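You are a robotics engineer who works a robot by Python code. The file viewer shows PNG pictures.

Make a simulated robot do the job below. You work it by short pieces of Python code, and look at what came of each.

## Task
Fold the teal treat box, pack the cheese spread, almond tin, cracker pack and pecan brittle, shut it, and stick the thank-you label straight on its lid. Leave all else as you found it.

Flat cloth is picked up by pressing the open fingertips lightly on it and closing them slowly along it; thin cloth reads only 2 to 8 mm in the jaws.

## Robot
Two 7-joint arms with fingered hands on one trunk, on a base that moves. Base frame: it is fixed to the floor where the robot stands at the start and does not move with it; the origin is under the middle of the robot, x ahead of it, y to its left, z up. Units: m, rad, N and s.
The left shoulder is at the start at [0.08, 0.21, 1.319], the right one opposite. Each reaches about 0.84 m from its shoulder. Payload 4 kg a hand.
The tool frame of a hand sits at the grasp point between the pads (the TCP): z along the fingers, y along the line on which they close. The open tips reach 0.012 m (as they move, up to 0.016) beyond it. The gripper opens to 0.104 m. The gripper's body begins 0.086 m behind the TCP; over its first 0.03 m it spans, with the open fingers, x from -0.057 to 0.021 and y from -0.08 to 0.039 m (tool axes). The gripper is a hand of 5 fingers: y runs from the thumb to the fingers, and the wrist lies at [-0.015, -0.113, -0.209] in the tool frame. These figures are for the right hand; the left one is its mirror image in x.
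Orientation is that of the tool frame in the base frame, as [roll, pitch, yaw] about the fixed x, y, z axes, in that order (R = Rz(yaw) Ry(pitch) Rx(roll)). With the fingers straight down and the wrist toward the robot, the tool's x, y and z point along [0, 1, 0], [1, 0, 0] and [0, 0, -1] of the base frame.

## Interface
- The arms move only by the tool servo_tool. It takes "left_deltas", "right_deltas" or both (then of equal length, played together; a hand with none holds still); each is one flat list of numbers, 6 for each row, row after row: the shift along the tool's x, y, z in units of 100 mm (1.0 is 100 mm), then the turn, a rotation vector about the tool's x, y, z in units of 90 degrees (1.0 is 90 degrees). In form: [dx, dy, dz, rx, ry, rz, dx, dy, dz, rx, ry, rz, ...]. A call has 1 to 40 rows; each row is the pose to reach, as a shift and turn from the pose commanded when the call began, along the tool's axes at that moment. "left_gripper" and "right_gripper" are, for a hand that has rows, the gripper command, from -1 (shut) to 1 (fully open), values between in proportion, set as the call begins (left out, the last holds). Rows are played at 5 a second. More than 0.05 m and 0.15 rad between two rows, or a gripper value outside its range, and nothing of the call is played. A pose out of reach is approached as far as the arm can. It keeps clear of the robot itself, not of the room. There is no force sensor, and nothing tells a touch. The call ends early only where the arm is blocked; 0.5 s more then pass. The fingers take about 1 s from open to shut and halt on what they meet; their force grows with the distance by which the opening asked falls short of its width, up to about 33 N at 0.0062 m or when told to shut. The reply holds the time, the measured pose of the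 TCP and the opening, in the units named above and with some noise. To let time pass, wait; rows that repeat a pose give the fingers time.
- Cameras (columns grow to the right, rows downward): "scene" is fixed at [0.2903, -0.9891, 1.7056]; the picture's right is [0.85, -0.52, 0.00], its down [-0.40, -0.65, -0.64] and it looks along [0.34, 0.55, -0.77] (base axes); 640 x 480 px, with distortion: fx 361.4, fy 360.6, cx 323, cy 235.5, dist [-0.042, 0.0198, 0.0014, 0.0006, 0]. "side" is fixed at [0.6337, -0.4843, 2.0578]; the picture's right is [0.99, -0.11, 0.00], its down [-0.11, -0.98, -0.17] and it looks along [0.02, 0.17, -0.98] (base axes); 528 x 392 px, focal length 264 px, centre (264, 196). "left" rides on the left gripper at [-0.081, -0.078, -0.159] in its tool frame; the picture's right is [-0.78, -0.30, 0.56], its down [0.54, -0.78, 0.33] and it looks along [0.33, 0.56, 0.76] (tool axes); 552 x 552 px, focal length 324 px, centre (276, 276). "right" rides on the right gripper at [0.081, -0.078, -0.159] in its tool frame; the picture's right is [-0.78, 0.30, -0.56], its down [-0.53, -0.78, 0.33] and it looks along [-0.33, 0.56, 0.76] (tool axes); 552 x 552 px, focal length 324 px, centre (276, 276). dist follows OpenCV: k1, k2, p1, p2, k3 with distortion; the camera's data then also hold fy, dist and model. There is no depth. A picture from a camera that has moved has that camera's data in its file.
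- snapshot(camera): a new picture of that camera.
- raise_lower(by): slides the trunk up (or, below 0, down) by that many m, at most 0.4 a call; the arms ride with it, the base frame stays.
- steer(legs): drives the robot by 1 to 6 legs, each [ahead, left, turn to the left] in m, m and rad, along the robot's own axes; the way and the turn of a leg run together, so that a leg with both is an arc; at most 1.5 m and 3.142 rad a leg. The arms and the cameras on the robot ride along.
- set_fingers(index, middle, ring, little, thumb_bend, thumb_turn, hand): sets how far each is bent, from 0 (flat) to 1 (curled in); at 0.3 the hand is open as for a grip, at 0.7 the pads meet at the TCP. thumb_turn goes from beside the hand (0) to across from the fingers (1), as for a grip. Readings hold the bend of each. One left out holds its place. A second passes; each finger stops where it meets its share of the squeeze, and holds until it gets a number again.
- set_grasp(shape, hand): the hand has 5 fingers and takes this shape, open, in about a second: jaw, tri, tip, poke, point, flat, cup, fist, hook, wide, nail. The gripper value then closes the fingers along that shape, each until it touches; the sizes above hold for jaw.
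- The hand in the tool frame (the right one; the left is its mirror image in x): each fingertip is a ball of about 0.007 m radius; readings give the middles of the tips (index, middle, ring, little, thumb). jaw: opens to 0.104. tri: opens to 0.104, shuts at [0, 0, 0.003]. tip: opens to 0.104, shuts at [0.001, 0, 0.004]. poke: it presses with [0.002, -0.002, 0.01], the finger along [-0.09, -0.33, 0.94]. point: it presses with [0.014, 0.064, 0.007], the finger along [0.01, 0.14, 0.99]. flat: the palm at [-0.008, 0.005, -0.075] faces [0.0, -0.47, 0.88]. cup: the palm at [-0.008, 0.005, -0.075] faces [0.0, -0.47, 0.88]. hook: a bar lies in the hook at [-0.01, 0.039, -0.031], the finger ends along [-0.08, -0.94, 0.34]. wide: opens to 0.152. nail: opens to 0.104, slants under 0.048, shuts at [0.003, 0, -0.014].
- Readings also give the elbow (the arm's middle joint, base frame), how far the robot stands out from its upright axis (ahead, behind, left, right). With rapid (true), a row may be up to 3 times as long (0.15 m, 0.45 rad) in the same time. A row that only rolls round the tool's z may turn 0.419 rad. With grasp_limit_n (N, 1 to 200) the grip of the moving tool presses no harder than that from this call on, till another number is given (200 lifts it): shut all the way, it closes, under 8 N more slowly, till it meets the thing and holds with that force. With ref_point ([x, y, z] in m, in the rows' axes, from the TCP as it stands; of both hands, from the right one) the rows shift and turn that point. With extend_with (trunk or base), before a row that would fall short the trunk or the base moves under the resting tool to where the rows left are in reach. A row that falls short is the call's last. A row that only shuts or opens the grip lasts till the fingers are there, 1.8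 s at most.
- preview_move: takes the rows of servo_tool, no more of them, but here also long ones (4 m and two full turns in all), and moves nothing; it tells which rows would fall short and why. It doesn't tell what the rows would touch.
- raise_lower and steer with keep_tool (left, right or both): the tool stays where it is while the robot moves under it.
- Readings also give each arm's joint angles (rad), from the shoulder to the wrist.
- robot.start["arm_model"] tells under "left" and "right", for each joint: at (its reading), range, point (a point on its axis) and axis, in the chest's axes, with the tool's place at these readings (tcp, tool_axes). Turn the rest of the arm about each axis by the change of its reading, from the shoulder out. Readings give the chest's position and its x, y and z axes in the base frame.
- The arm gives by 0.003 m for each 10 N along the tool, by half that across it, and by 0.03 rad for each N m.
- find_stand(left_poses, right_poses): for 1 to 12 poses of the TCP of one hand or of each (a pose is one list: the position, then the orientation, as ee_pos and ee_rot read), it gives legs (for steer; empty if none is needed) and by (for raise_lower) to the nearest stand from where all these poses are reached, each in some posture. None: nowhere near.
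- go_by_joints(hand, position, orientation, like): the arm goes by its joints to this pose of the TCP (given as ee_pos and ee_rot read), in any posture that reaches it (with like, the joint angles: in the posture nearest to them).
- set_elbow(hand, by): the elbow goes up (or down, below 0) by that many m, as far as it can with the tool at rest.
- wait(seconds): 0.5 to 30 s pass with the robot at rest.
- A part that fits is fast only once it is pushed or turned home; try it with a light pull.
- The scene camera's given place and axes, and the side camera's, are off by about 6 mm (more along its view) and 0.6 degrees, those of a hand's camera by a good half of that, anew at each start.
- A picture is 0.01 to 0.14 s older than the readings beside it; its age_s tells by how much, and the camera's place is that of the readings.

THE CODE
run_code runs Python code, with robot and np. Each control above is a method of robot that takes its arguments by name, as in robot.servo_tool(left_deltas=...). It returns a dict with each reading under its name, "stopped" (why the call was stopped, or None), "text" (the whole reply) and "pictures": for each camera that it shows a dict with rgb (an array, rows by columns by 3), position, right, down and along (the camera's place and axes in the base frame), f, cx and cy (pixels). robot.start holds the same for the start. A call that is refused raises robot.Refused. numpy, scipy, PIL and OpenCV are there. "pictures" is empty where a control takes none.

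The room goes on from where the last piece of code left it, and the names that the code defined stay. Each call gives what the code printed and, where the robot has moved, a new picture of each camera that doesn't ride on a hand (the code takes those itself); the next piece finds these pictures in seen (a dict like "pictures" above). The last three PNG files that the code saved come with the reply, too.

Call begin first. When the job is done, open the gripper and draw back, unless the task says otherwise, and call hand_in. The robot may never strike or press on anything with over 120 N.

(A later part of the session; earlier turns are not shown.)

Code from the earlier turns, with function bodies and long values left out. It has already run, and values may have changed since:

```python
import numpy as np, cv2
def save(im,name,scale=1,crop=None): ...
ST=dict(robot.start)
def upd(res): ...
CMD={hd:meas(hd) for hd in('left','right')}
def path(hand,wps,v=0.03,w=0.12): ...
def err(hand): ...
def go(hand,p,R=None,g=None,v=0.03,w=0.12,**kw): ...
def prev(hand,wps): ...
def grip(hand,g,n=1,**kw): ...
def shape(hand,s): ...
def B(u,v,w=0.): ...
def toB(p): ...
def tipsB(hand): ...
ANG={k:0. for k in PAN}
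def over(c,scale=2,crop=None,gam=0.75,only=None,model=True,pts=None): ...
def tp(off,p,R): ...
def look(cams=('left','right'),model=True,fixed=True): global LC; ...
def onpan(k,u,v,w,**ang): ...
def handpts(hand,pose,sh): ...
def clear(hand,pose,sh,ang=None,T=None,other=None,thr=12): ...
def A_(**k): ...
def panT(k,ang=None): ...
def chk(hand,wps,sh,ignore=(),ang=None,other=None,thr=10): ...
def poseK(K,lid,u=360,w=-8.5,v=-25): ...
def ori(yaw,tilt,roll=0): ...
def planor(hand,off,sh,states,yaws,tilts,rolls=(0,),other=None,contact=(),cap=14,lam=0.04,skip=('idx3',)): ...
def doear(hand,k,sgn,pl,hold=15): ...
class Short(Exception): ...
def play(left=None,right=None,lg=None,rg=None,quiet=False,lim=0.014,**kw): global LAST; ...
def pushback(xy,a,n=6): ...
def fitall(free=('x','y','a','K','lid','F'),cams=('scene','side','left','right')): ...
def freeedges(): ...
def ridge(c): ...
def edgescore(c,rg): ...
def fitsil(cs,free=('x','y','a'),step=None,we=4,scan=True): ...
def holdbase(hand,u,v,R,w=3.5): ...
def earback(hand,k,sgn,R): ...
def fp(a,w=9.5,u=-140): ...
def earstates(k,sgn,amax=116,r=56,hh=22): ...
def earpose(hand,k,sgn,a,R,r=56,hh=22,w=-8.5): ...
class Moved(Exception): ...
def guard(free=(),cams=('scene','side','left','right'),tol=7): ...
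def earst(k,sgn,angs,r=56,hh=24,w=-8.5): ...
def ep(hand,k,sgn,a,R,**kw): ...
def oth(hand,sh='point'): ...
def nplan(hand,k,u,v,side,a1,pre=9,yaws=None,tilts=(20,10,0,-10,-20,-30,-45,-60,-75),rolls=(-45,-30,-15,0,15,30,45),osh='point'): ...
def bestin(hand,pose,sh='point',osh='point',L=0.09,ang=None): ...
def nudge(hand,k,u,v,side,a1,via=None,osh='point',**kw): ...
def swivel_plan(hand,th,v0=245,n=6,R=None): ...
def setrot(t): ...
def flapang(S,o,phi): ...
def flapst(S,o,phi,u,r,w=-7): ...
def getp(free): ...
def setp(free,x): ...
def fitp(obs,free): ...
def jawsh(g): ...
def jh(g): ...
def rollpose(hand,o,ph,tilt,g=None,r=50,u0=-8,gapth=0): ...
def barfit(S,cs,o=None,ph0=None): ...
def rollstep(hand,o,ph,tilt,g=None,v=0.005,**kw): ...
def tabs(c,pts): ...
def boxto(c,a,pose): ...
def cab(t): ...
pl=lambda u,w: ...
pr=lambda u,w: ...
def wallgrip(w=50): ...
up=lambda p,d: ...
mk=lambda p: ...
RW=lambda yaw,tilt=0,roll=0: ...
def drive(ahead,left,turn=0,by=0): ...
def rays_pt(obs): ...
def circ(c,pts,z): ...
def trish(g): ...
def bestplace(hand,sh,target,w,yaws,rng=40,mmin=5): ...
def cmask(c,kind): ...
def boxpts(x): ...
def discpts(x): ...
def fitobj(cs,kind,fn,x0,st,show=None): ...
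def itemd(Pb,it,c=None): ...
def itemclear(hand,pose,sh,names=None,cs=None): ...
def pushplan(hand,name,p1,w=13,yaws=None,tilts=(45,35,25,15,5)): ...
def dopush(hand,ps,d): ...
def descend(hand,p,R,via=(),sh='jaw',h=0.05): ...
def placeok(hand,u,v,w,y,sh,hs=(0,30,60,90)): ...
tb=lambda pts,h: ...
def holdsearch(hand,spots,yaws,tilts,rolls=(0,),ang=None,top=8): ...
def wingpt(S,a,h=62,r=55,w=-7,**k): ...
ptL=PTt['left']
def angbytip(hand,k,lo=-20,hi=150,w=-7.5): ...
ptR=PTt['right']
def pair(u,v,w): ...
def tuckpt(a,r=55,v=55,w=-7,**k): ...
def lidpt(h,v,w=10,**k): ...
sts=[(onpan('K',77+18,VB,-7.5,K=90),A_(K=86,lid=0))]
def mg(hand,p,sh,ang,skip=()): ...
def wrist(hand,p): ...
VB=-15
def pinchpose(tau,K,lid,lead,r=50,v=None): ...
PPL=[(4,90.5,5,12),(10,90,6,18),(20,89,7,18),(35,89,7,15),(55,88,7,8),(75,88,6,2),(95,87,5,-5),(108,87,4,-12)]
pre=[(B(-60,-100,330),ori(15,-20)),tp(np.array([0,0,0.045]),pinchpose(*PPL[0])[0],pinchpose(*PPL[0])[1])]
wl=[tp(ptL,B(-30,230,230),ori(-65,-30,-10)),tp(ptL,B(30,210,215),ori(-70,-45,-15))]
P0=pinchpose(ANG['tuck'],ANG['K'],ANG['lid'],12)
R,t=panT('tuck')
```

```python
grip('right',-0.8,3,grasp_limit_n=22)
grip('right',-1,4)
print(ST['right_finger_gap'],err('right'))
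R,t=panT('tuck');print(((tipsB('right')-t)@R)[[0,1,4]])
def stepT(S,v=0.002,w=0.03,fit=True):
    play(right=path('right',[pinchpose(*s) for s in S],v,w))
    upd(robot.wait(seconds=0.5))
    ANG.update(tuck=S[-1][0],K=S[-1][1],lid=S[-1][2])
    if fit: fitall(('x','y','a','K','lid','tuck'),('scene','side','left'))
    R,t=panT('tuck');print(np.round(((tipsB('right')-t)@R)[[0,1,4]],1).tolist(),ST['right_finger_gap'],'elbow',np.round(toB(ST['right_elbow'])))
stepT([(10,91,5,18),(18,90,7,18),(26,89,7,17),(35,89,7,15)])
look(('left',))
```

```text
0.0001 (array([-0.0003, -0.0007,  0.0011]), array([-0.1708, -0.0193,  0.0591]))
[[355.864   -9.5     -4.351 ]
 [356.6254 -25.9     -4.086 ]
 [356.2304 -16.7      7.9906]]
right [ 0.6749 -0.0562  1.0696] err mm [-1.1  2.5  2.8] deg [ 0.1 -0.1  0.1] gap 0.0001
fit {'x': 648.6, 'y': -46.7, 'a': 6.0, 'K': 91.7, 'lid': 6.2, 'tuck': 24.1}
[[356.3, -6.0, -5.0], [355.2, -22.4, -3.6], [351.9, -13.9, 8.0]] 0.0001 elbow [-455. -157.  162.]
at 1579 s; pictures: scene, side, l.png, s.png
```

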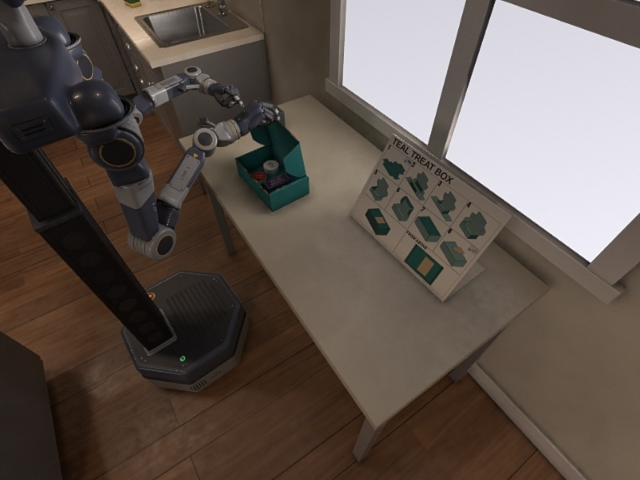

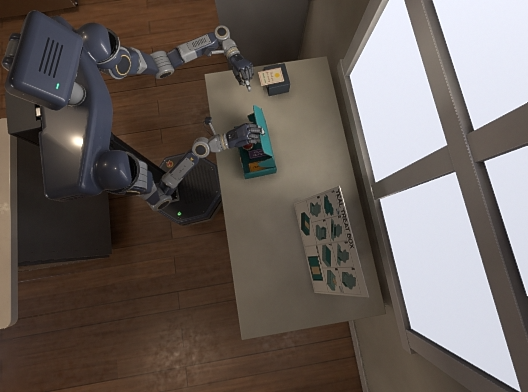

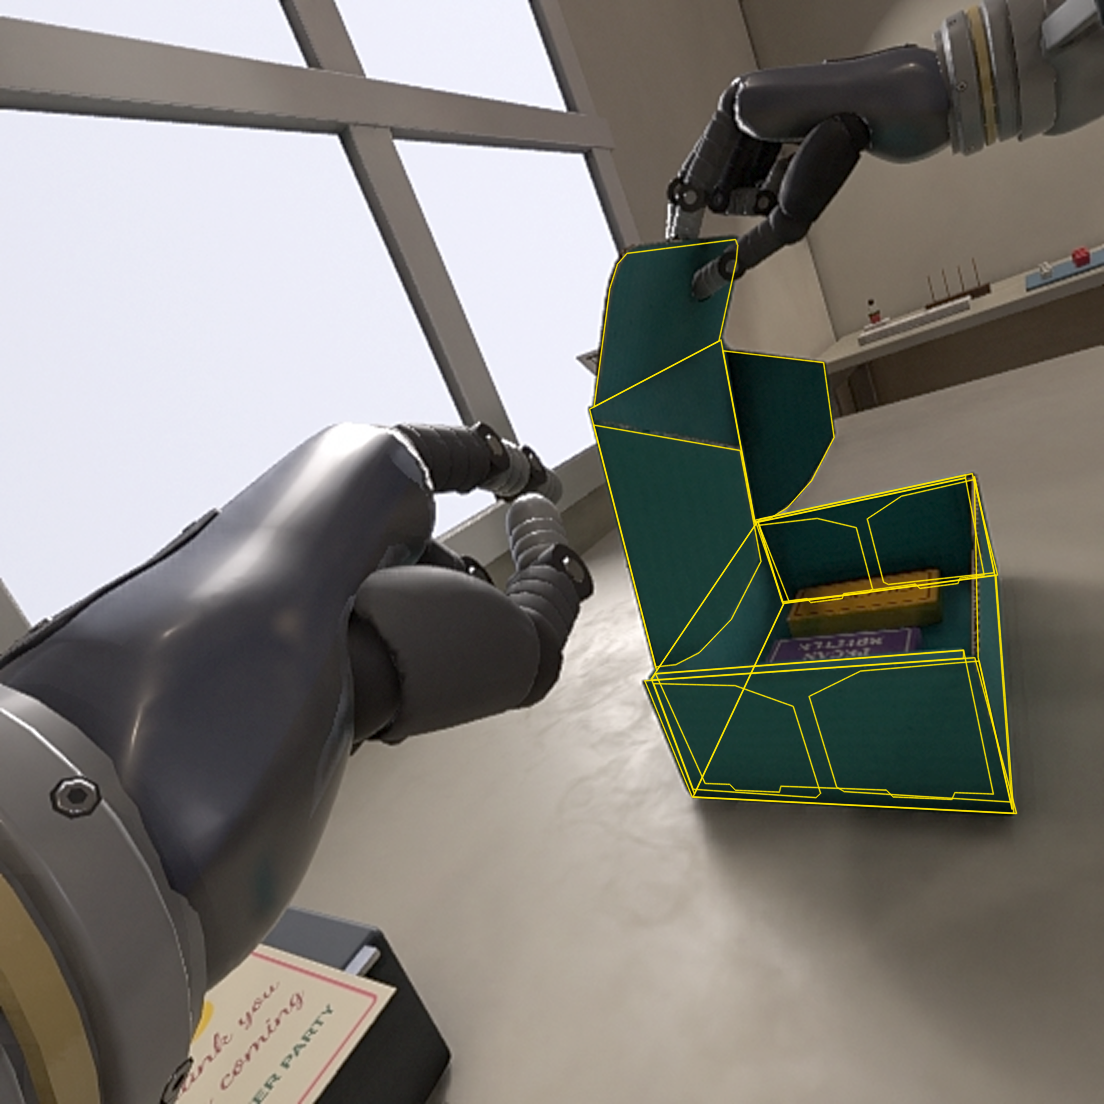

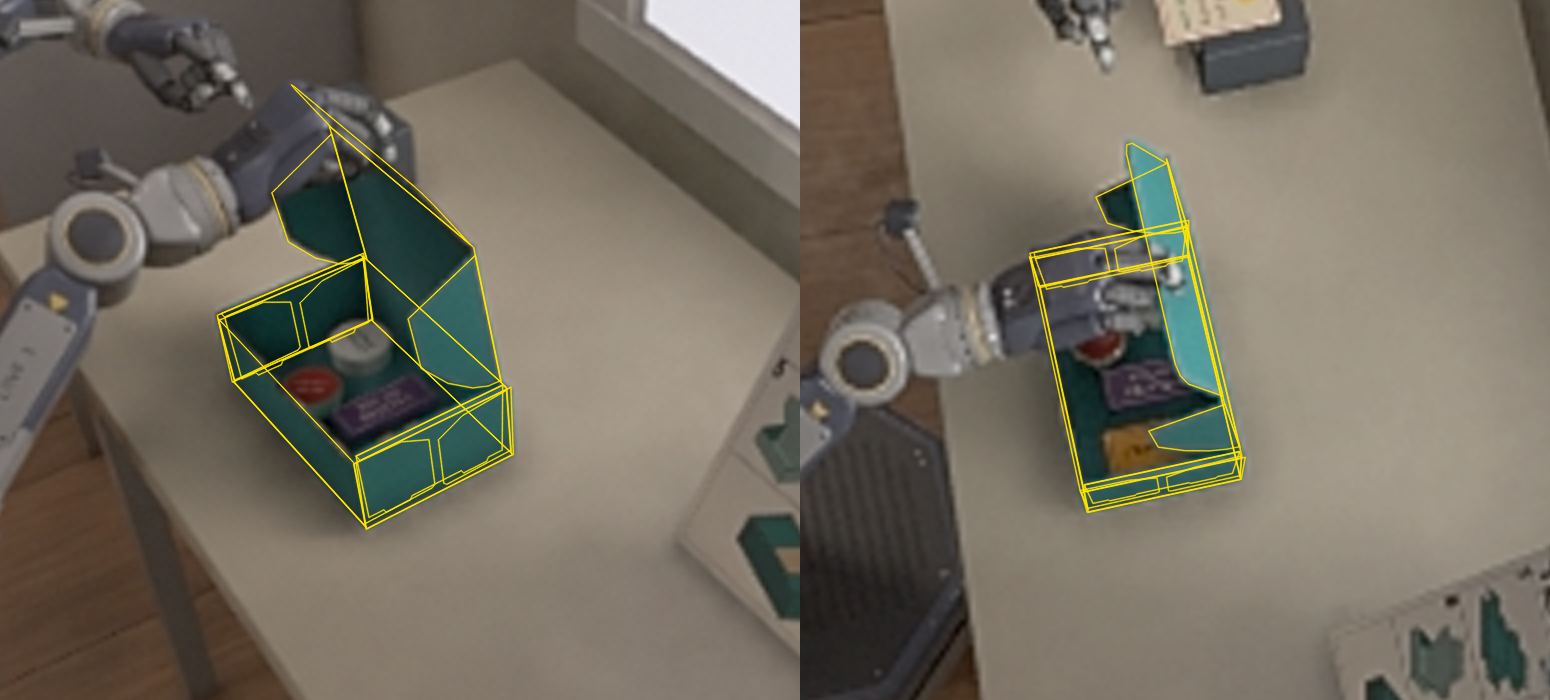

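```python
x0=getp(('x','y','a'))
stepT([(45,89,6,10),(55,89,5,5)])
d=getp(('x','y','a'))-x0;print(d)
if abs(d[0])<6 and abs(d[2])<4:
    stepT([(65,88,5,2),(78,88,4,-2)])
look(('left',))
```

```text
right [ 0.669  -0.0556  1.0613] err mm [-3.2  3.7  6.5] deg [-0.1 -0.6  0.3] gap 0.0001
fit {'x': 650.3, 'y': -46.5, 'a': 6.3, 'K': 90.2, 'lid': 6.6, 'tuck': 43.2}
[[356.9, -4.9, -6.1], [355.6, -21.7, -4.2], [355.8, -14.2, 6.4]] 0.0001 elbow [-484. -149.  166.]
[1.7064 0.1564 0.2595]
right [ 0.6732 -0.058   1.0416] err mm [-0.9  1.   4.4] deg [ 0.1 -0.1  0.2] gap 0.0001
fit {'x': 650.3, 'y': -46.9, 'a': 6.8, 'K': 88.1, 'lid': 4.1, 'tuck': 74.5}
[[355.3, -5.8, -4.8], [356.8, -23.2, -4.2], [355.9, -15.0, 7.3]] 0.0001 elbow [-479. -153.  168.]
at 1584 s; pictures: scene, side, l.png, s.png
```

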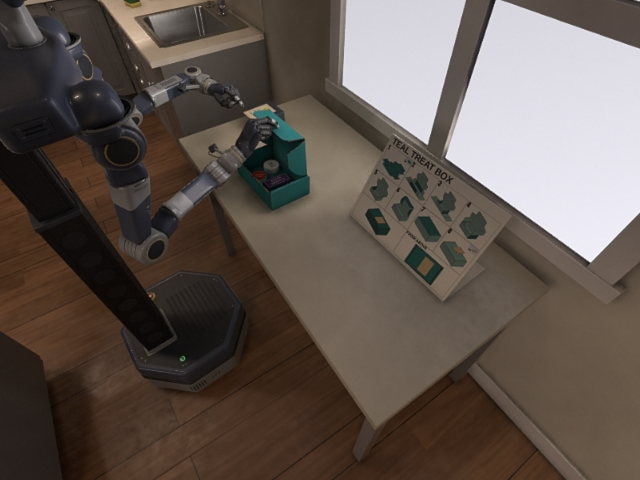

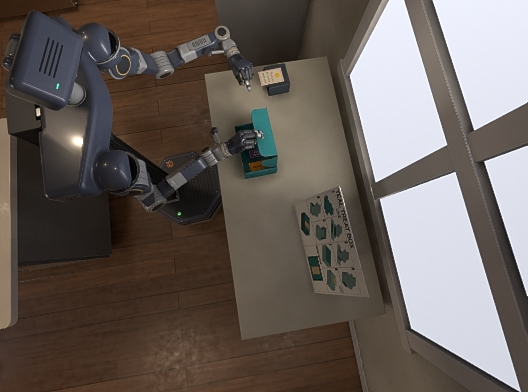

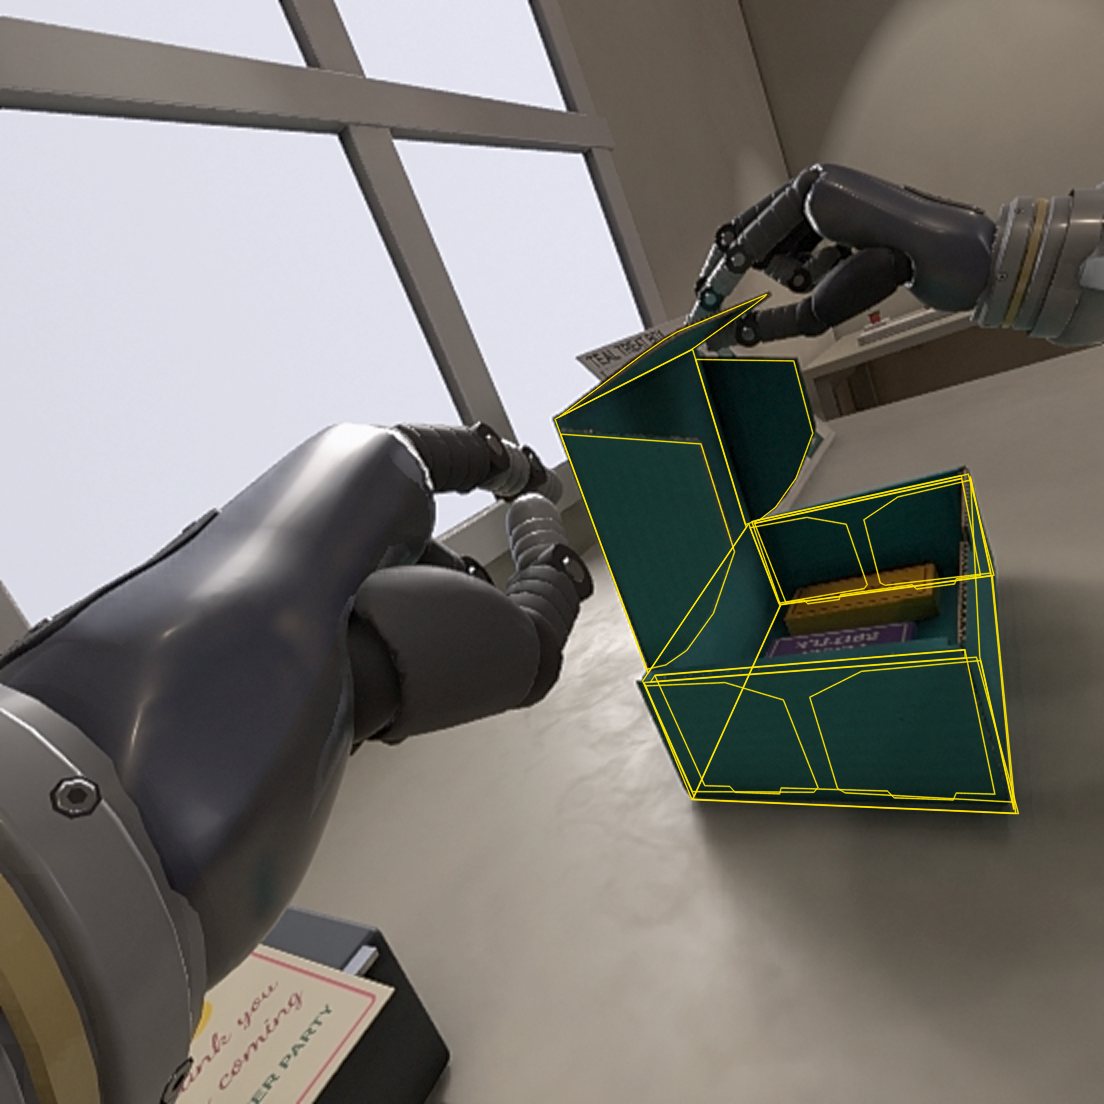

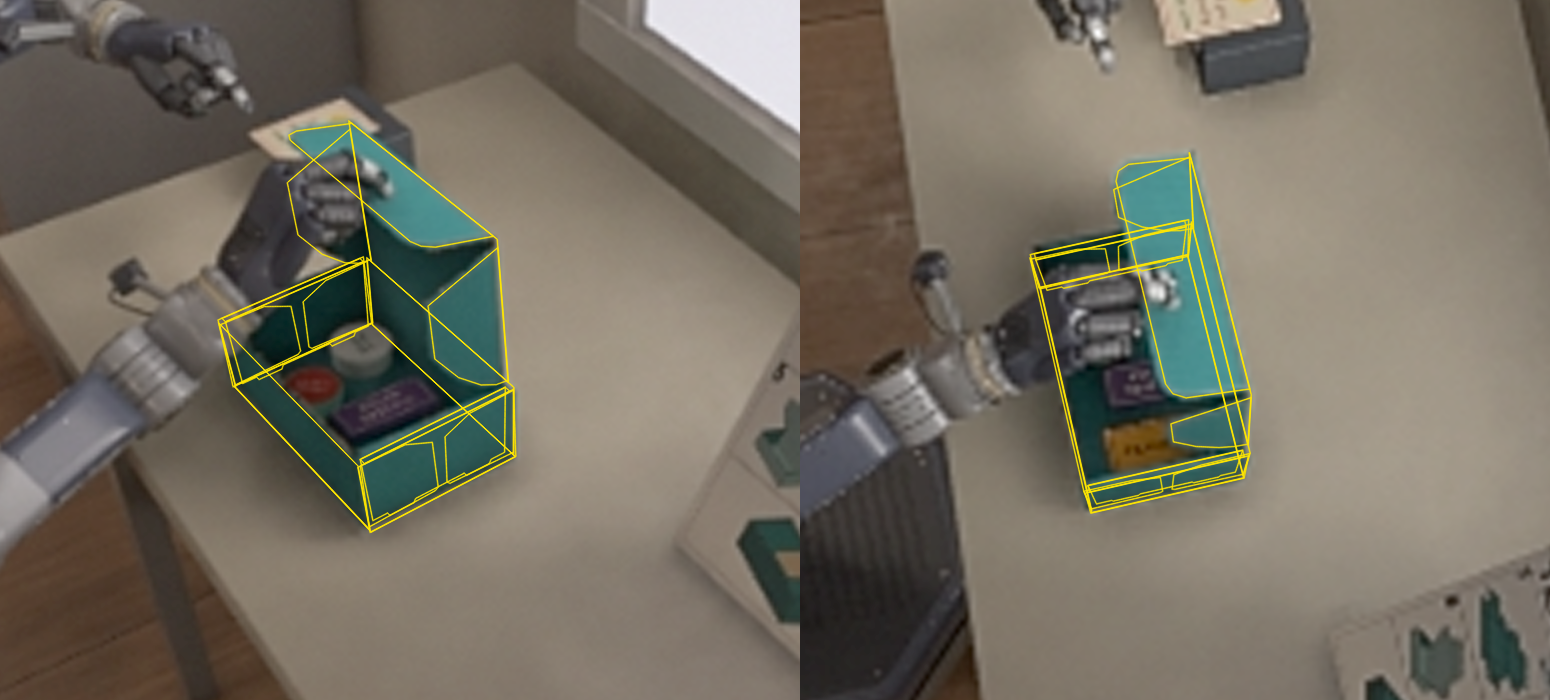

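```python
S=[(88,88,6,-5),(101,88,6,-10)]
for s in S:
    p=pinchpose(*s);print(s,np.round(toB(p[0])),{k:v for k,v in clear('right',p,trish(-0.95),A_(tuck=s[0],K=s[1],lid=s[2]),thr=40).items() if not k.endswith(('tuck','lid'))})
stepT(S[:1],fit=False)
look(('left',))
```

```text
(88, 88, 6, -5) [ 16. -15. 227.] {}
(101, 88, 6, -10) [ 18. -15. 215.] {'collar/F': 35, 'wrist/table': 36}
right [ 0.6665 -0.0587  1.0297] err mm [-1.8  1.1  3.7] deg [-0.  -0.2  0.4] gap 0.0001
[[354.2, -4.5, -7.8], [354.6, -22.6, -7.3], [356.0, -13.4, 5.3]] 0.0001 elbow [-476. -152.  166.]
at 1587 s; pictures: scene, side, l.png, s.png
```

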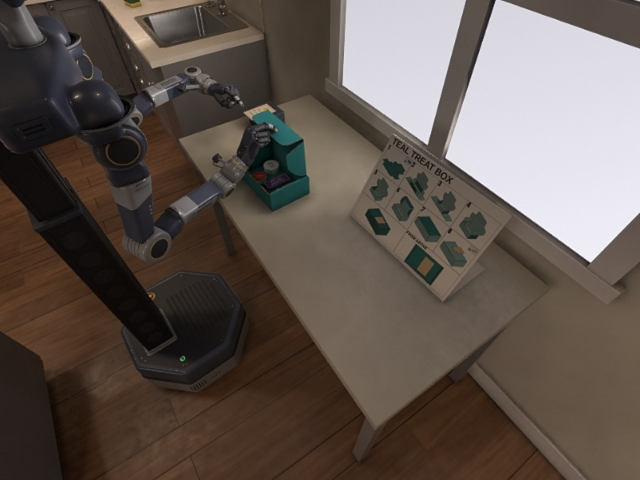

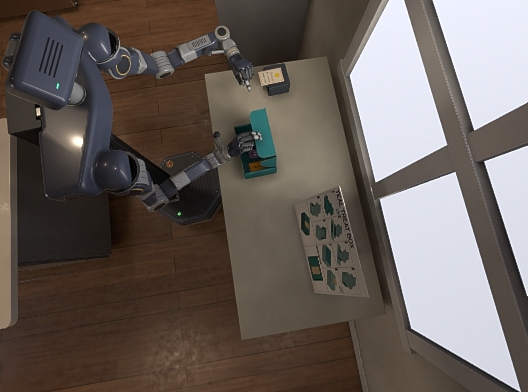

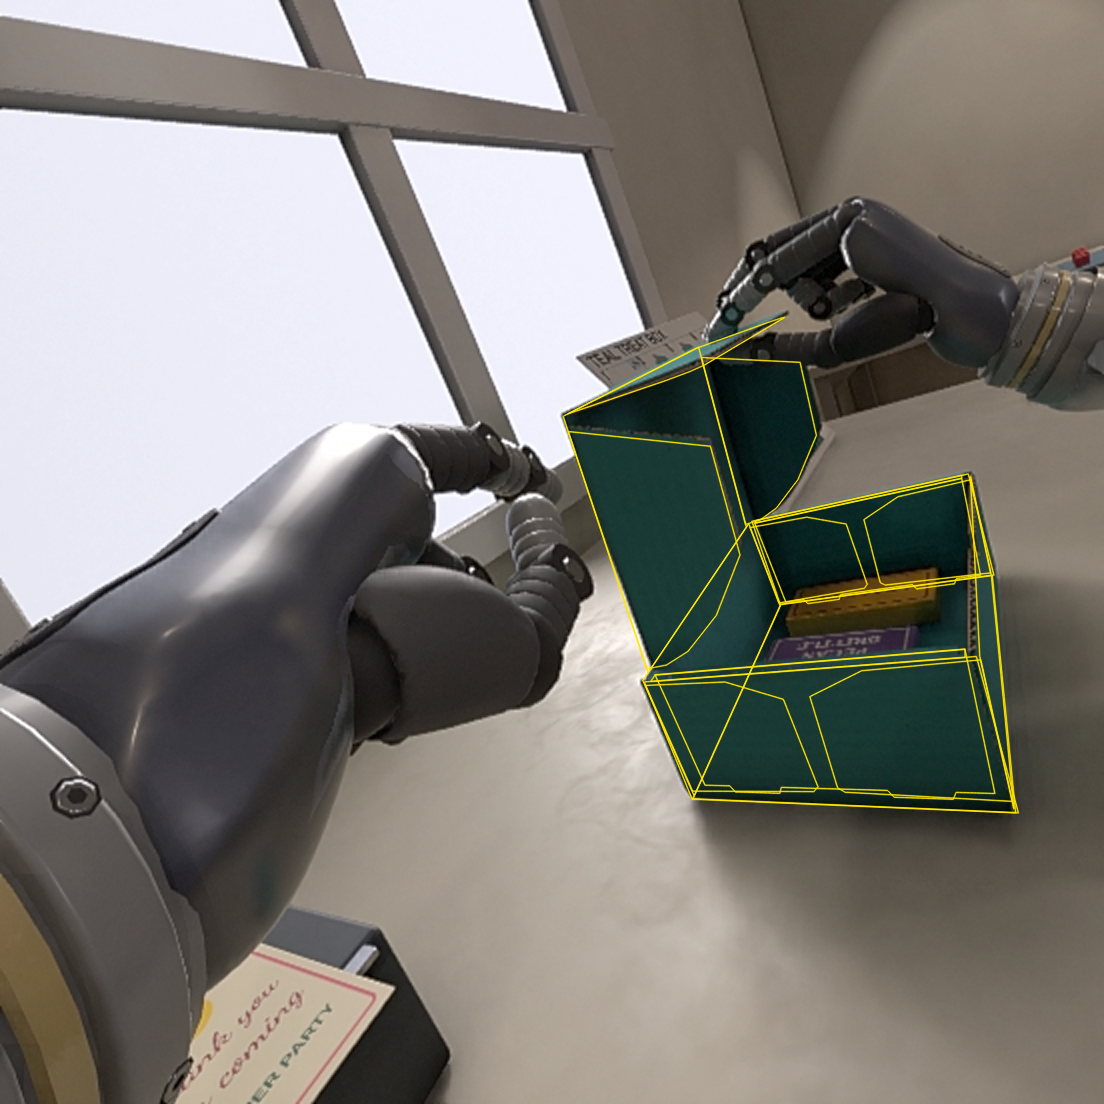

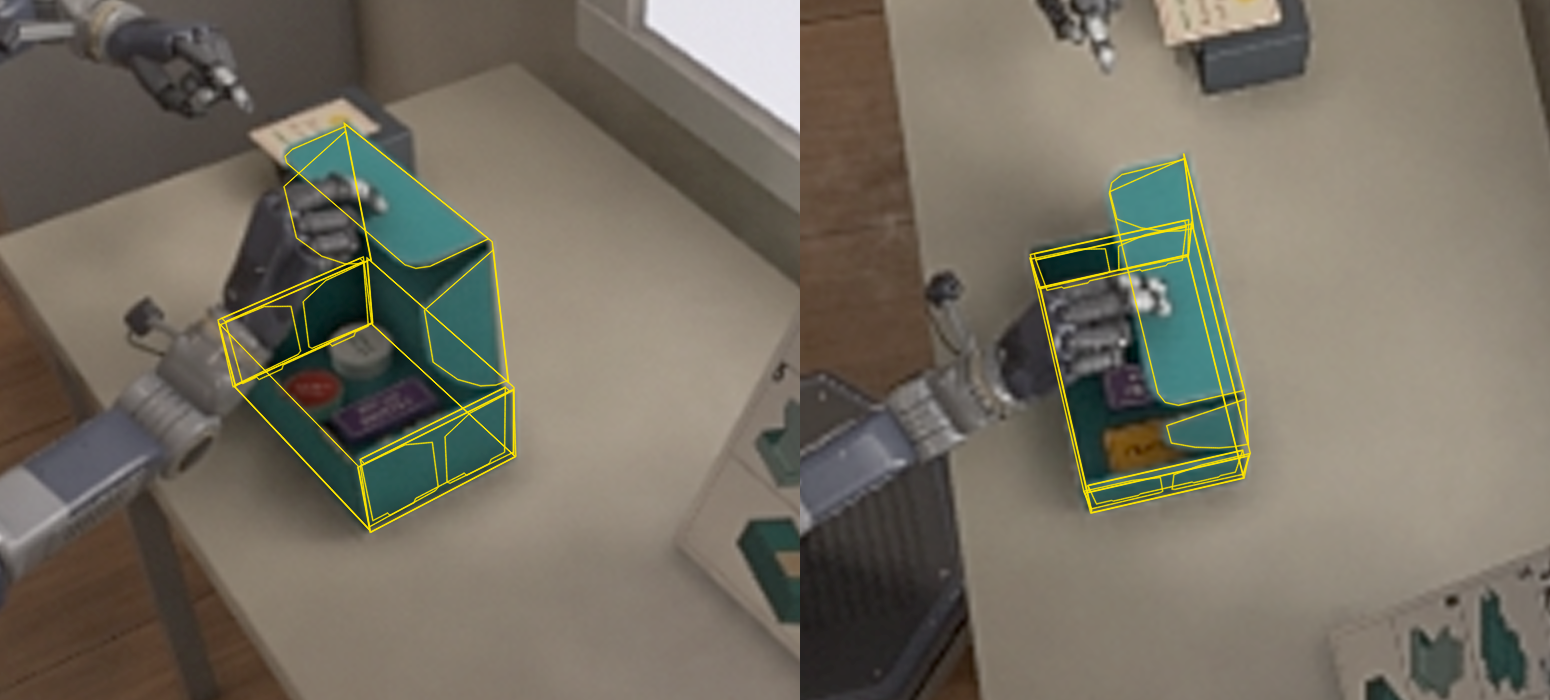

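```python
stepT([(96,88,6.5,-8),(104,88,6.5,-11)])
look(('left',),fixed=False)
save(over(LC['left']),'l1.png')
upd(robot.wait(seconds=4))
stepT([(92,88,6,-4),(76,88,6,0)],fit=False)
grip('right',-0.4,4)
upd(robot.wait(seconds=0.5))
p,R=CMD['right']
play(right=path('right',[(p-R[:,2]*0.05,R),(p-R[:,2]*0.09+[0,0,0.04],ori(0,-60))],0.01,0.06))
upd(robot.wait(seconds=1))
fitall(('x','y','a','K','lid','tuck','WL','WR'))
look(('left',))
```

```text
right [ 0.6669 -0.0595  1.0135] err mm [-2.8  0.2  2.2] deg [-0.1 -0.4  0.2] gap 0.0001
fit {'x': 650.2, 'y': -46.2, 'a': 6.4, 'K': 88.5, 'lid': 6.5, 'tuck': 103.8}
[[352.2, -6.8, -5.3], [353.8, -25.3, -6.3], [356.3, -14.8, 5.9]] 0.0001 elbow [-438. -154.  162.]
right [ 0.6687 -0.0574  1.0372] err mm [-0.1  1.8  0.4] deg [0.1 0.  0.3] gap 0.0001
[[355.6, -6.9, -4.0], [355.2, -22.9, -4.7], [355.3, -15.0, 8.5]] 0.0001 elbow [-486. -154.  167.]
right [ 0.5819 -0.0684  1.0934] err mm [1.2 0.6 1. ] deg [ 0.1  0.2 -0.1] gap 0.0313
fit {'x': 653.4, 'y': -46.8, 'a': 6.8, 'K': 88.4, 'lid': 6.1, 'tuck': 78.2, 'WL': 90.7, 'WR': 93.7}
at 1604 s; pictures: scene, side, l1.png, l.png, s.png
```

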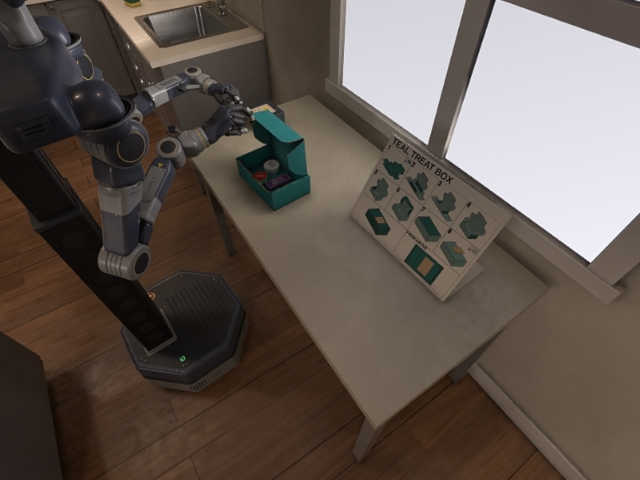

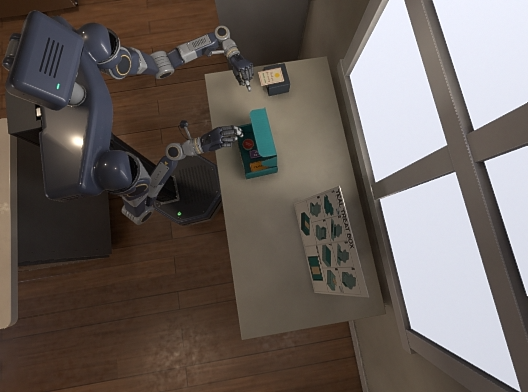

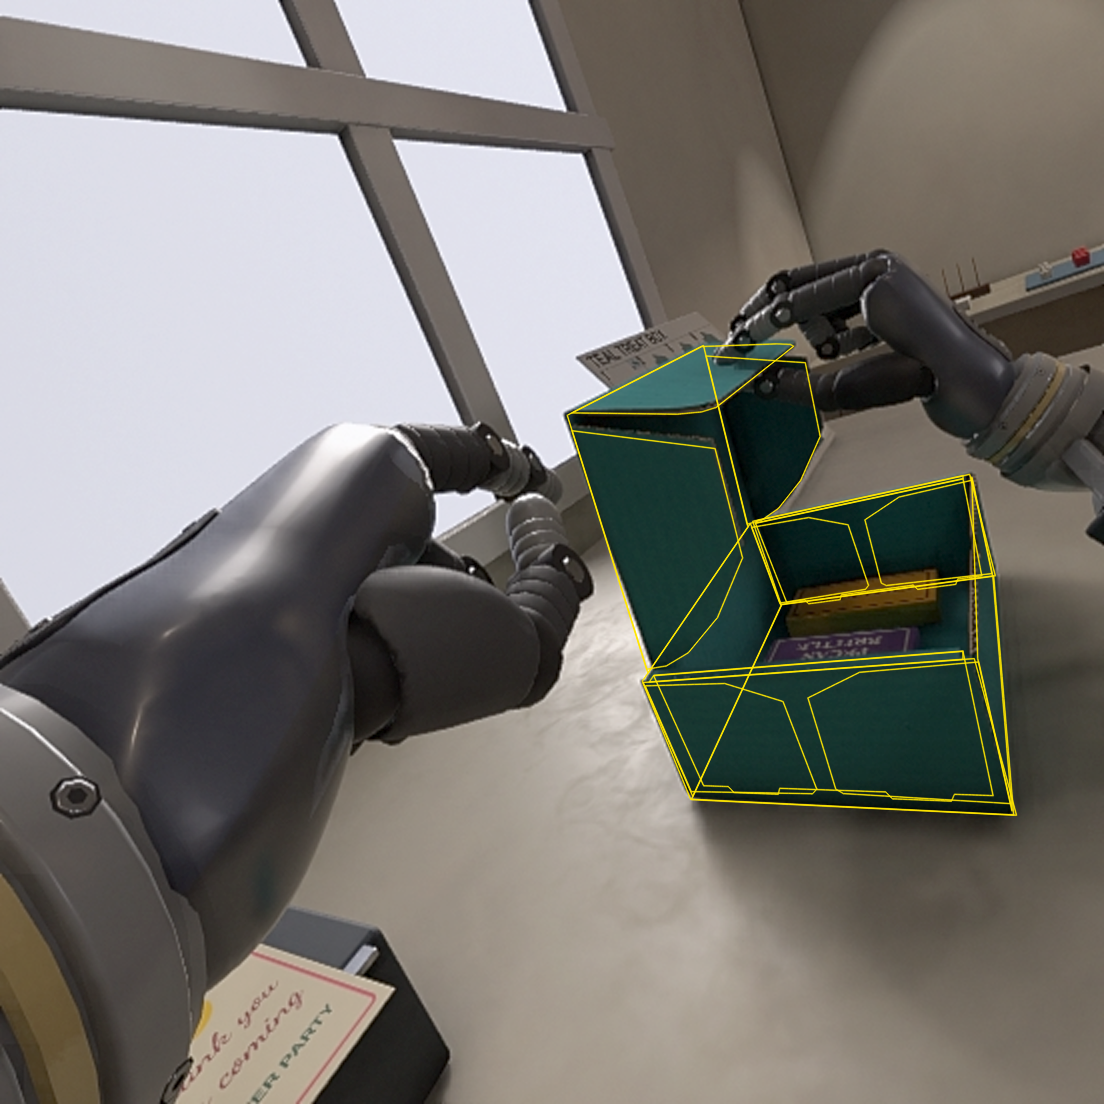

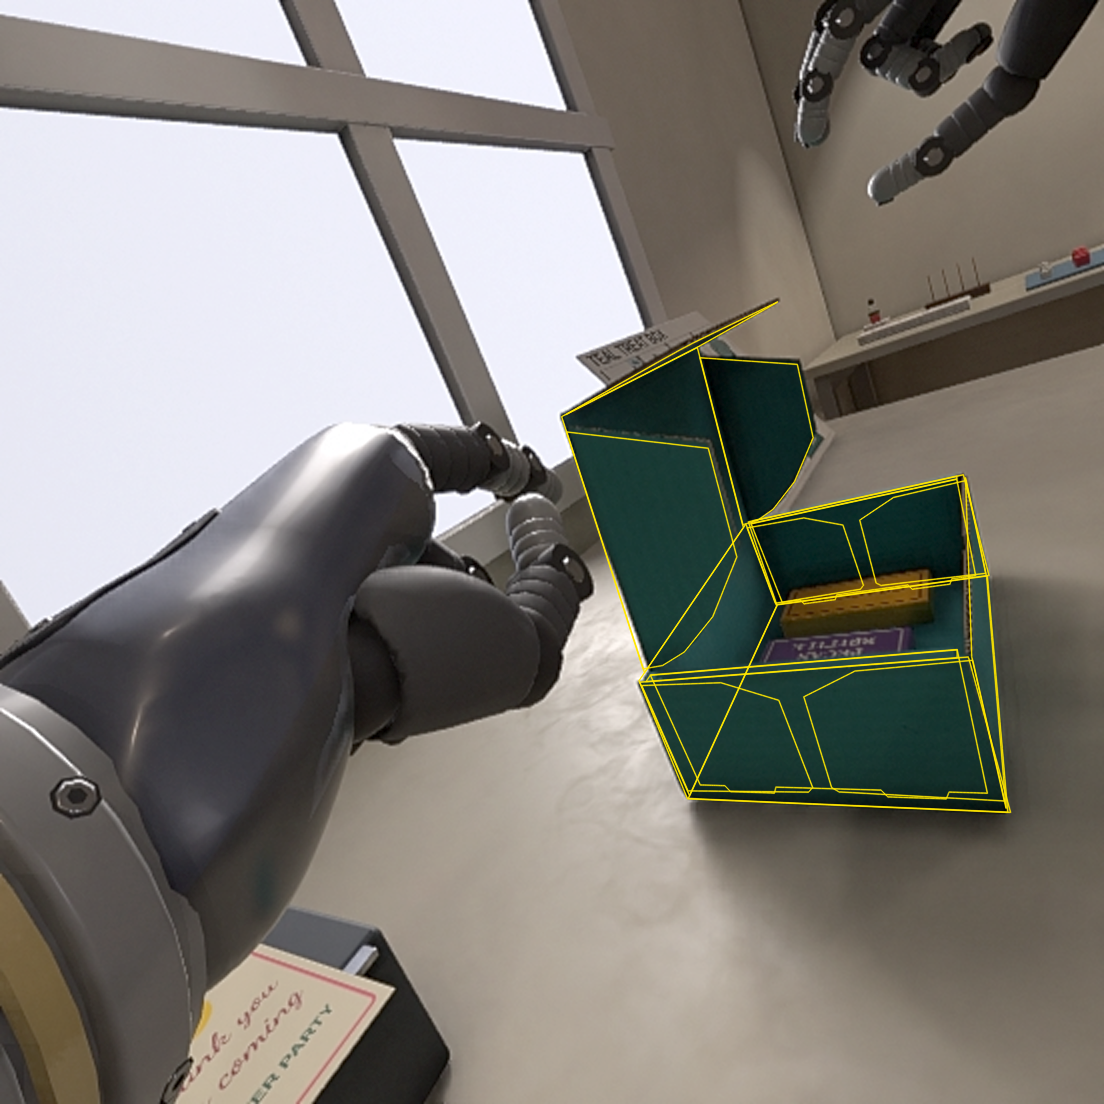

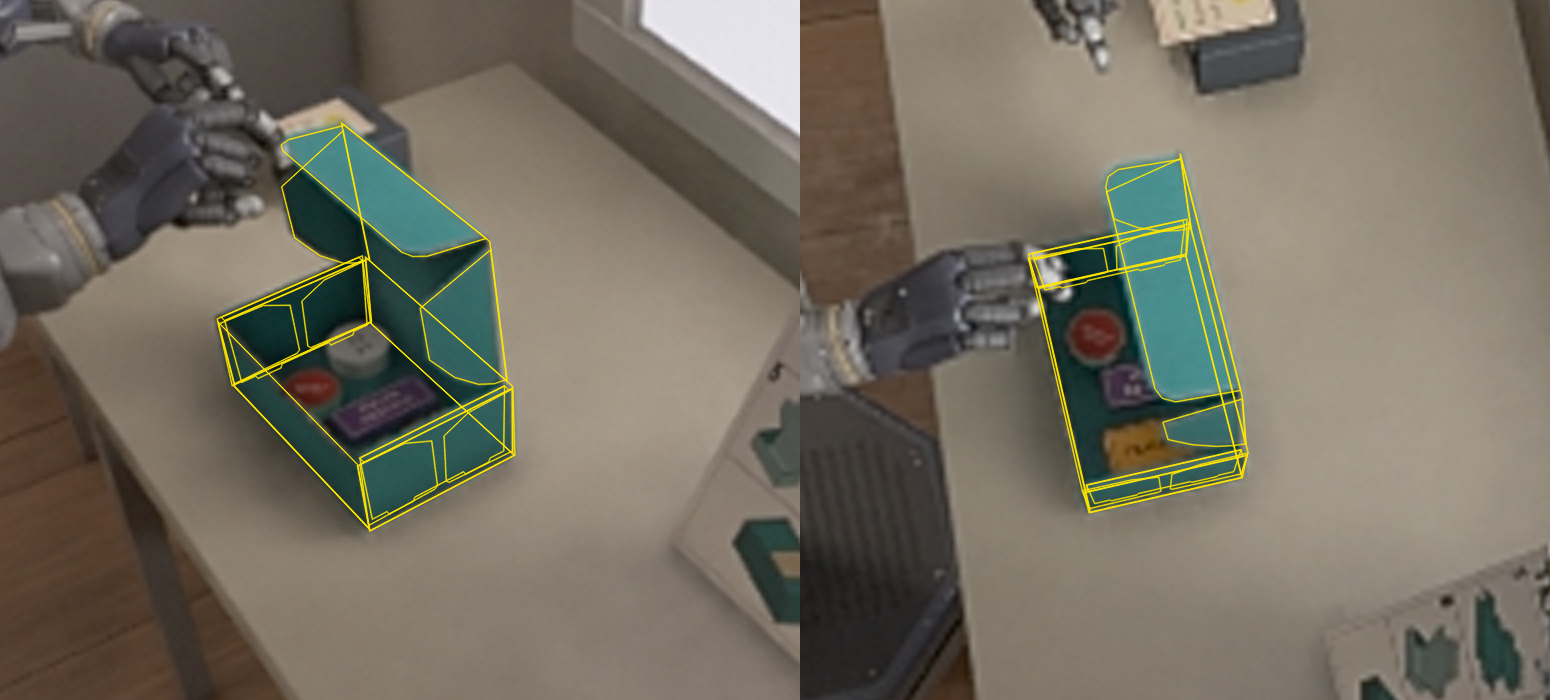

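```python
go('right',B(-130,-130,290),ori(20,-30),v=0.02,w=0.1)
shape('right','point');grip('right',None,1,grasp_limit_n=200)
robot.wait(seconds=0.5)
fitall(('x','y','a','K','lid','tuck','F'))
def LA(lam,K=91,tau=80): return dict(K=K,lid=lam-(K-90),tuck=tau)
lams=[5,15,25,35,46]
sts=[(onpan('tuck',305+22,0,-7,**LA(l)),A_(**LA(l))) for l in lams]
print([np.round(toB(s[0])).tolist() for s in sts])
PT1=planor('right',ptR,'point',sts,range(0,61,15),(-10,-20,-30,-40,-50),(-15,0,15),contact=('tuck',),lam=0.2)
sts=[(onpan('lid',155.5+62,15,-7,**LA(l)),A_(**LA(l))) for l in (46,60,75,90)]
print([np.round(toB(s[0])).tolist() for s in sts])
PL1=planor('left',ptL,'point',sts,range(-90,-44,15),(10,0,-10,-20,-30),(-30,-15,0,15),contact=('lid',),other=('right',PT1[-1],'point'),lam=0.2)
prev('right',PT1);prev('left',PL1)
look()
```

```text
STOPPED: None ["right hand out of reach, approached as far as the arm can: row 4 (row 4: the arm would meet the robot's body; short by 0.007 m and 0.035 rad)", "right joints allow a turn about the tool's z of: [1.396, -1.745]"]
right wanted [ 0.5397 -0.1913  1.0895] at [ 0.5598 -0.131   1.0927] [-0.576, -0.48, 0.314, 2.52, -0.169, -0.66, 0.269]
Traceback (most recent call last):
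  File "code206", line 1, in <module>
    go('right',B(-130,-130,290),ori(20,-30),v=0.02,w=0.1)
    ~~^^^^^^^^^^^^^^^^^^^^^^^^^^^^^^^^^^^^^^^^^^^^^^^^^^^
  File "code3", line 55, in go
    return play(**{hand:path(hand,[(p,R)],v,w),hand[0]+'g':g},**kw)
  File "code64", line 21, in play
    raise Short()
Short
at 1605 s; pictures: scene, side
```

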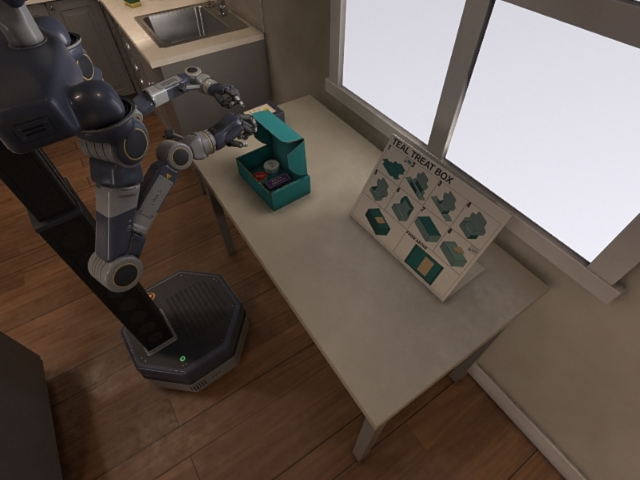

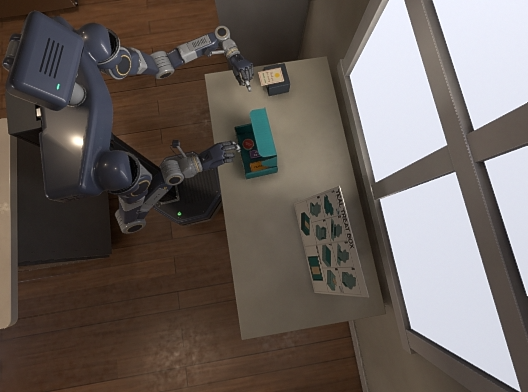

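```python
wr=[(B(-75,-100,270),ori(25,-45)),(B(-70,-200,230),ori(45,-20))]
chk('right',wr,trish(-0.4),thr=30)
r_=prev('right',wr)
if 'every row' in r_['text']:
    play(right=path('right',wr,0.02,0.1))
    shape('right','point');grip('right',None,1,grasp_limit_n=200)
    robot.wait(seconds=0.5)
    fitall(('x','y','a','K','lid','tuck','F'))
    def LA(lam,K=91,tau=80): return dict(K=K,lid=lam-(K-90),tuck=tau)
    lams=[5,15,25,35,46]
    sts=[(onpan('tuck',305+22,0,-7,**LA(l)),A_(**LA(l))) for l in lams]
    print([np.round(toB(s[0])).tolist() for s in sts])
    PT1=planor('right',ptR,'point',sts,range(0,61,15),(-10,-20,-30,-40,-50),(-15,0,15),contact=('tuck',),lam=0.2)
    sts=[(onpan('lid',155.5+62,15,-7,**LA(l)),A_(**LA(l))) for l in (46,60,75,90)]
    print([np.round(toB(s[0])).tolist() for s in sts])
    PL1=planor('left',ptL,'point',sts,range(-90,-44,15),(10,0,-10,-20,-30),(-30,-15,0,15),contact=('lid',),other=('right',PT1[-1],'point'),lam=0.2)
    prev('right',PT1);prev('left',PL1)
    look()
```

```text
chk right {'REACH': 0.191}
every row is in reach
right fingertips at the last pose, as now bent (base frame): [[0.615, -0.23, 1.032], [0.628, -0.241, 1.032], [0.611, -0.29, 1.077], [0.618, -0.299, 1.083], [0.594, -0.271, 1.016]]
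right [ 0.6079 -0.2529  1.0257] err mm [ 0.3  0.8 -3.8] deg [ 0.3 -0.2 -0.3] gap 0.0313
fit {'x': 651.1, 'y': -46.3, 'a': 6.8, 'K': 88.1, 'lid': 5.9, 'tuck': 81.6, 'F': 89.8}
[[41.0, 0.0, 238.0], [14.0, 0.0, 230.0], [-11.0, 0.0, 217.0], [-33.0, 0.0, 200.0], [-54.0, 0.0, 177.0]]
[((60, -10, 0), 9), ((60, -10, 0), 16), ((60, -10, 0), 16), ((60, -10, 0), 15), ((60, -10, 0), 14)]
[[37.0, 15.0, 128.0], [26.0, 15.0, 117.0], [18.0, 15.0, 103.0], [14.0, 15.0, 87.0]]
[((-90, 10, 0), 16), ((-90, 10, 0), 19), ((-90, 10, 0), 20), ((-90, 10, 0), 20)]
right hand would fall short: row 1, 2, 3, 4, 5 (row 1: joint 1, 2 at its end (1 is at the shoulder); short by 0.083 m and 0.157 rad; another posture of the arm reaches the last pose; with extend_with the robot looks for a place from which the rows are in reach)
right fingertips at the last pose, as now bent (base frame): [[0.598, -0.052, 0.975], [0.588, -0.134, 1.019], [0.601, -0.144, 1.023], [0.612, -0.149, 1.028], [0.58, -0.084, 0.996]]
every row is in reach
left fingertips at the last pose, as now bent (base frame): [[0.663, -0.028, 0.886], [0.68, 0.032, 0.955], [0.695, 0.035, 0.961], [0.707, 0.037, 0.965], [0.656, -0.003, 0.918]]
at 1610 s; pictures: scene, side, l.png, r.png, s.png
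```

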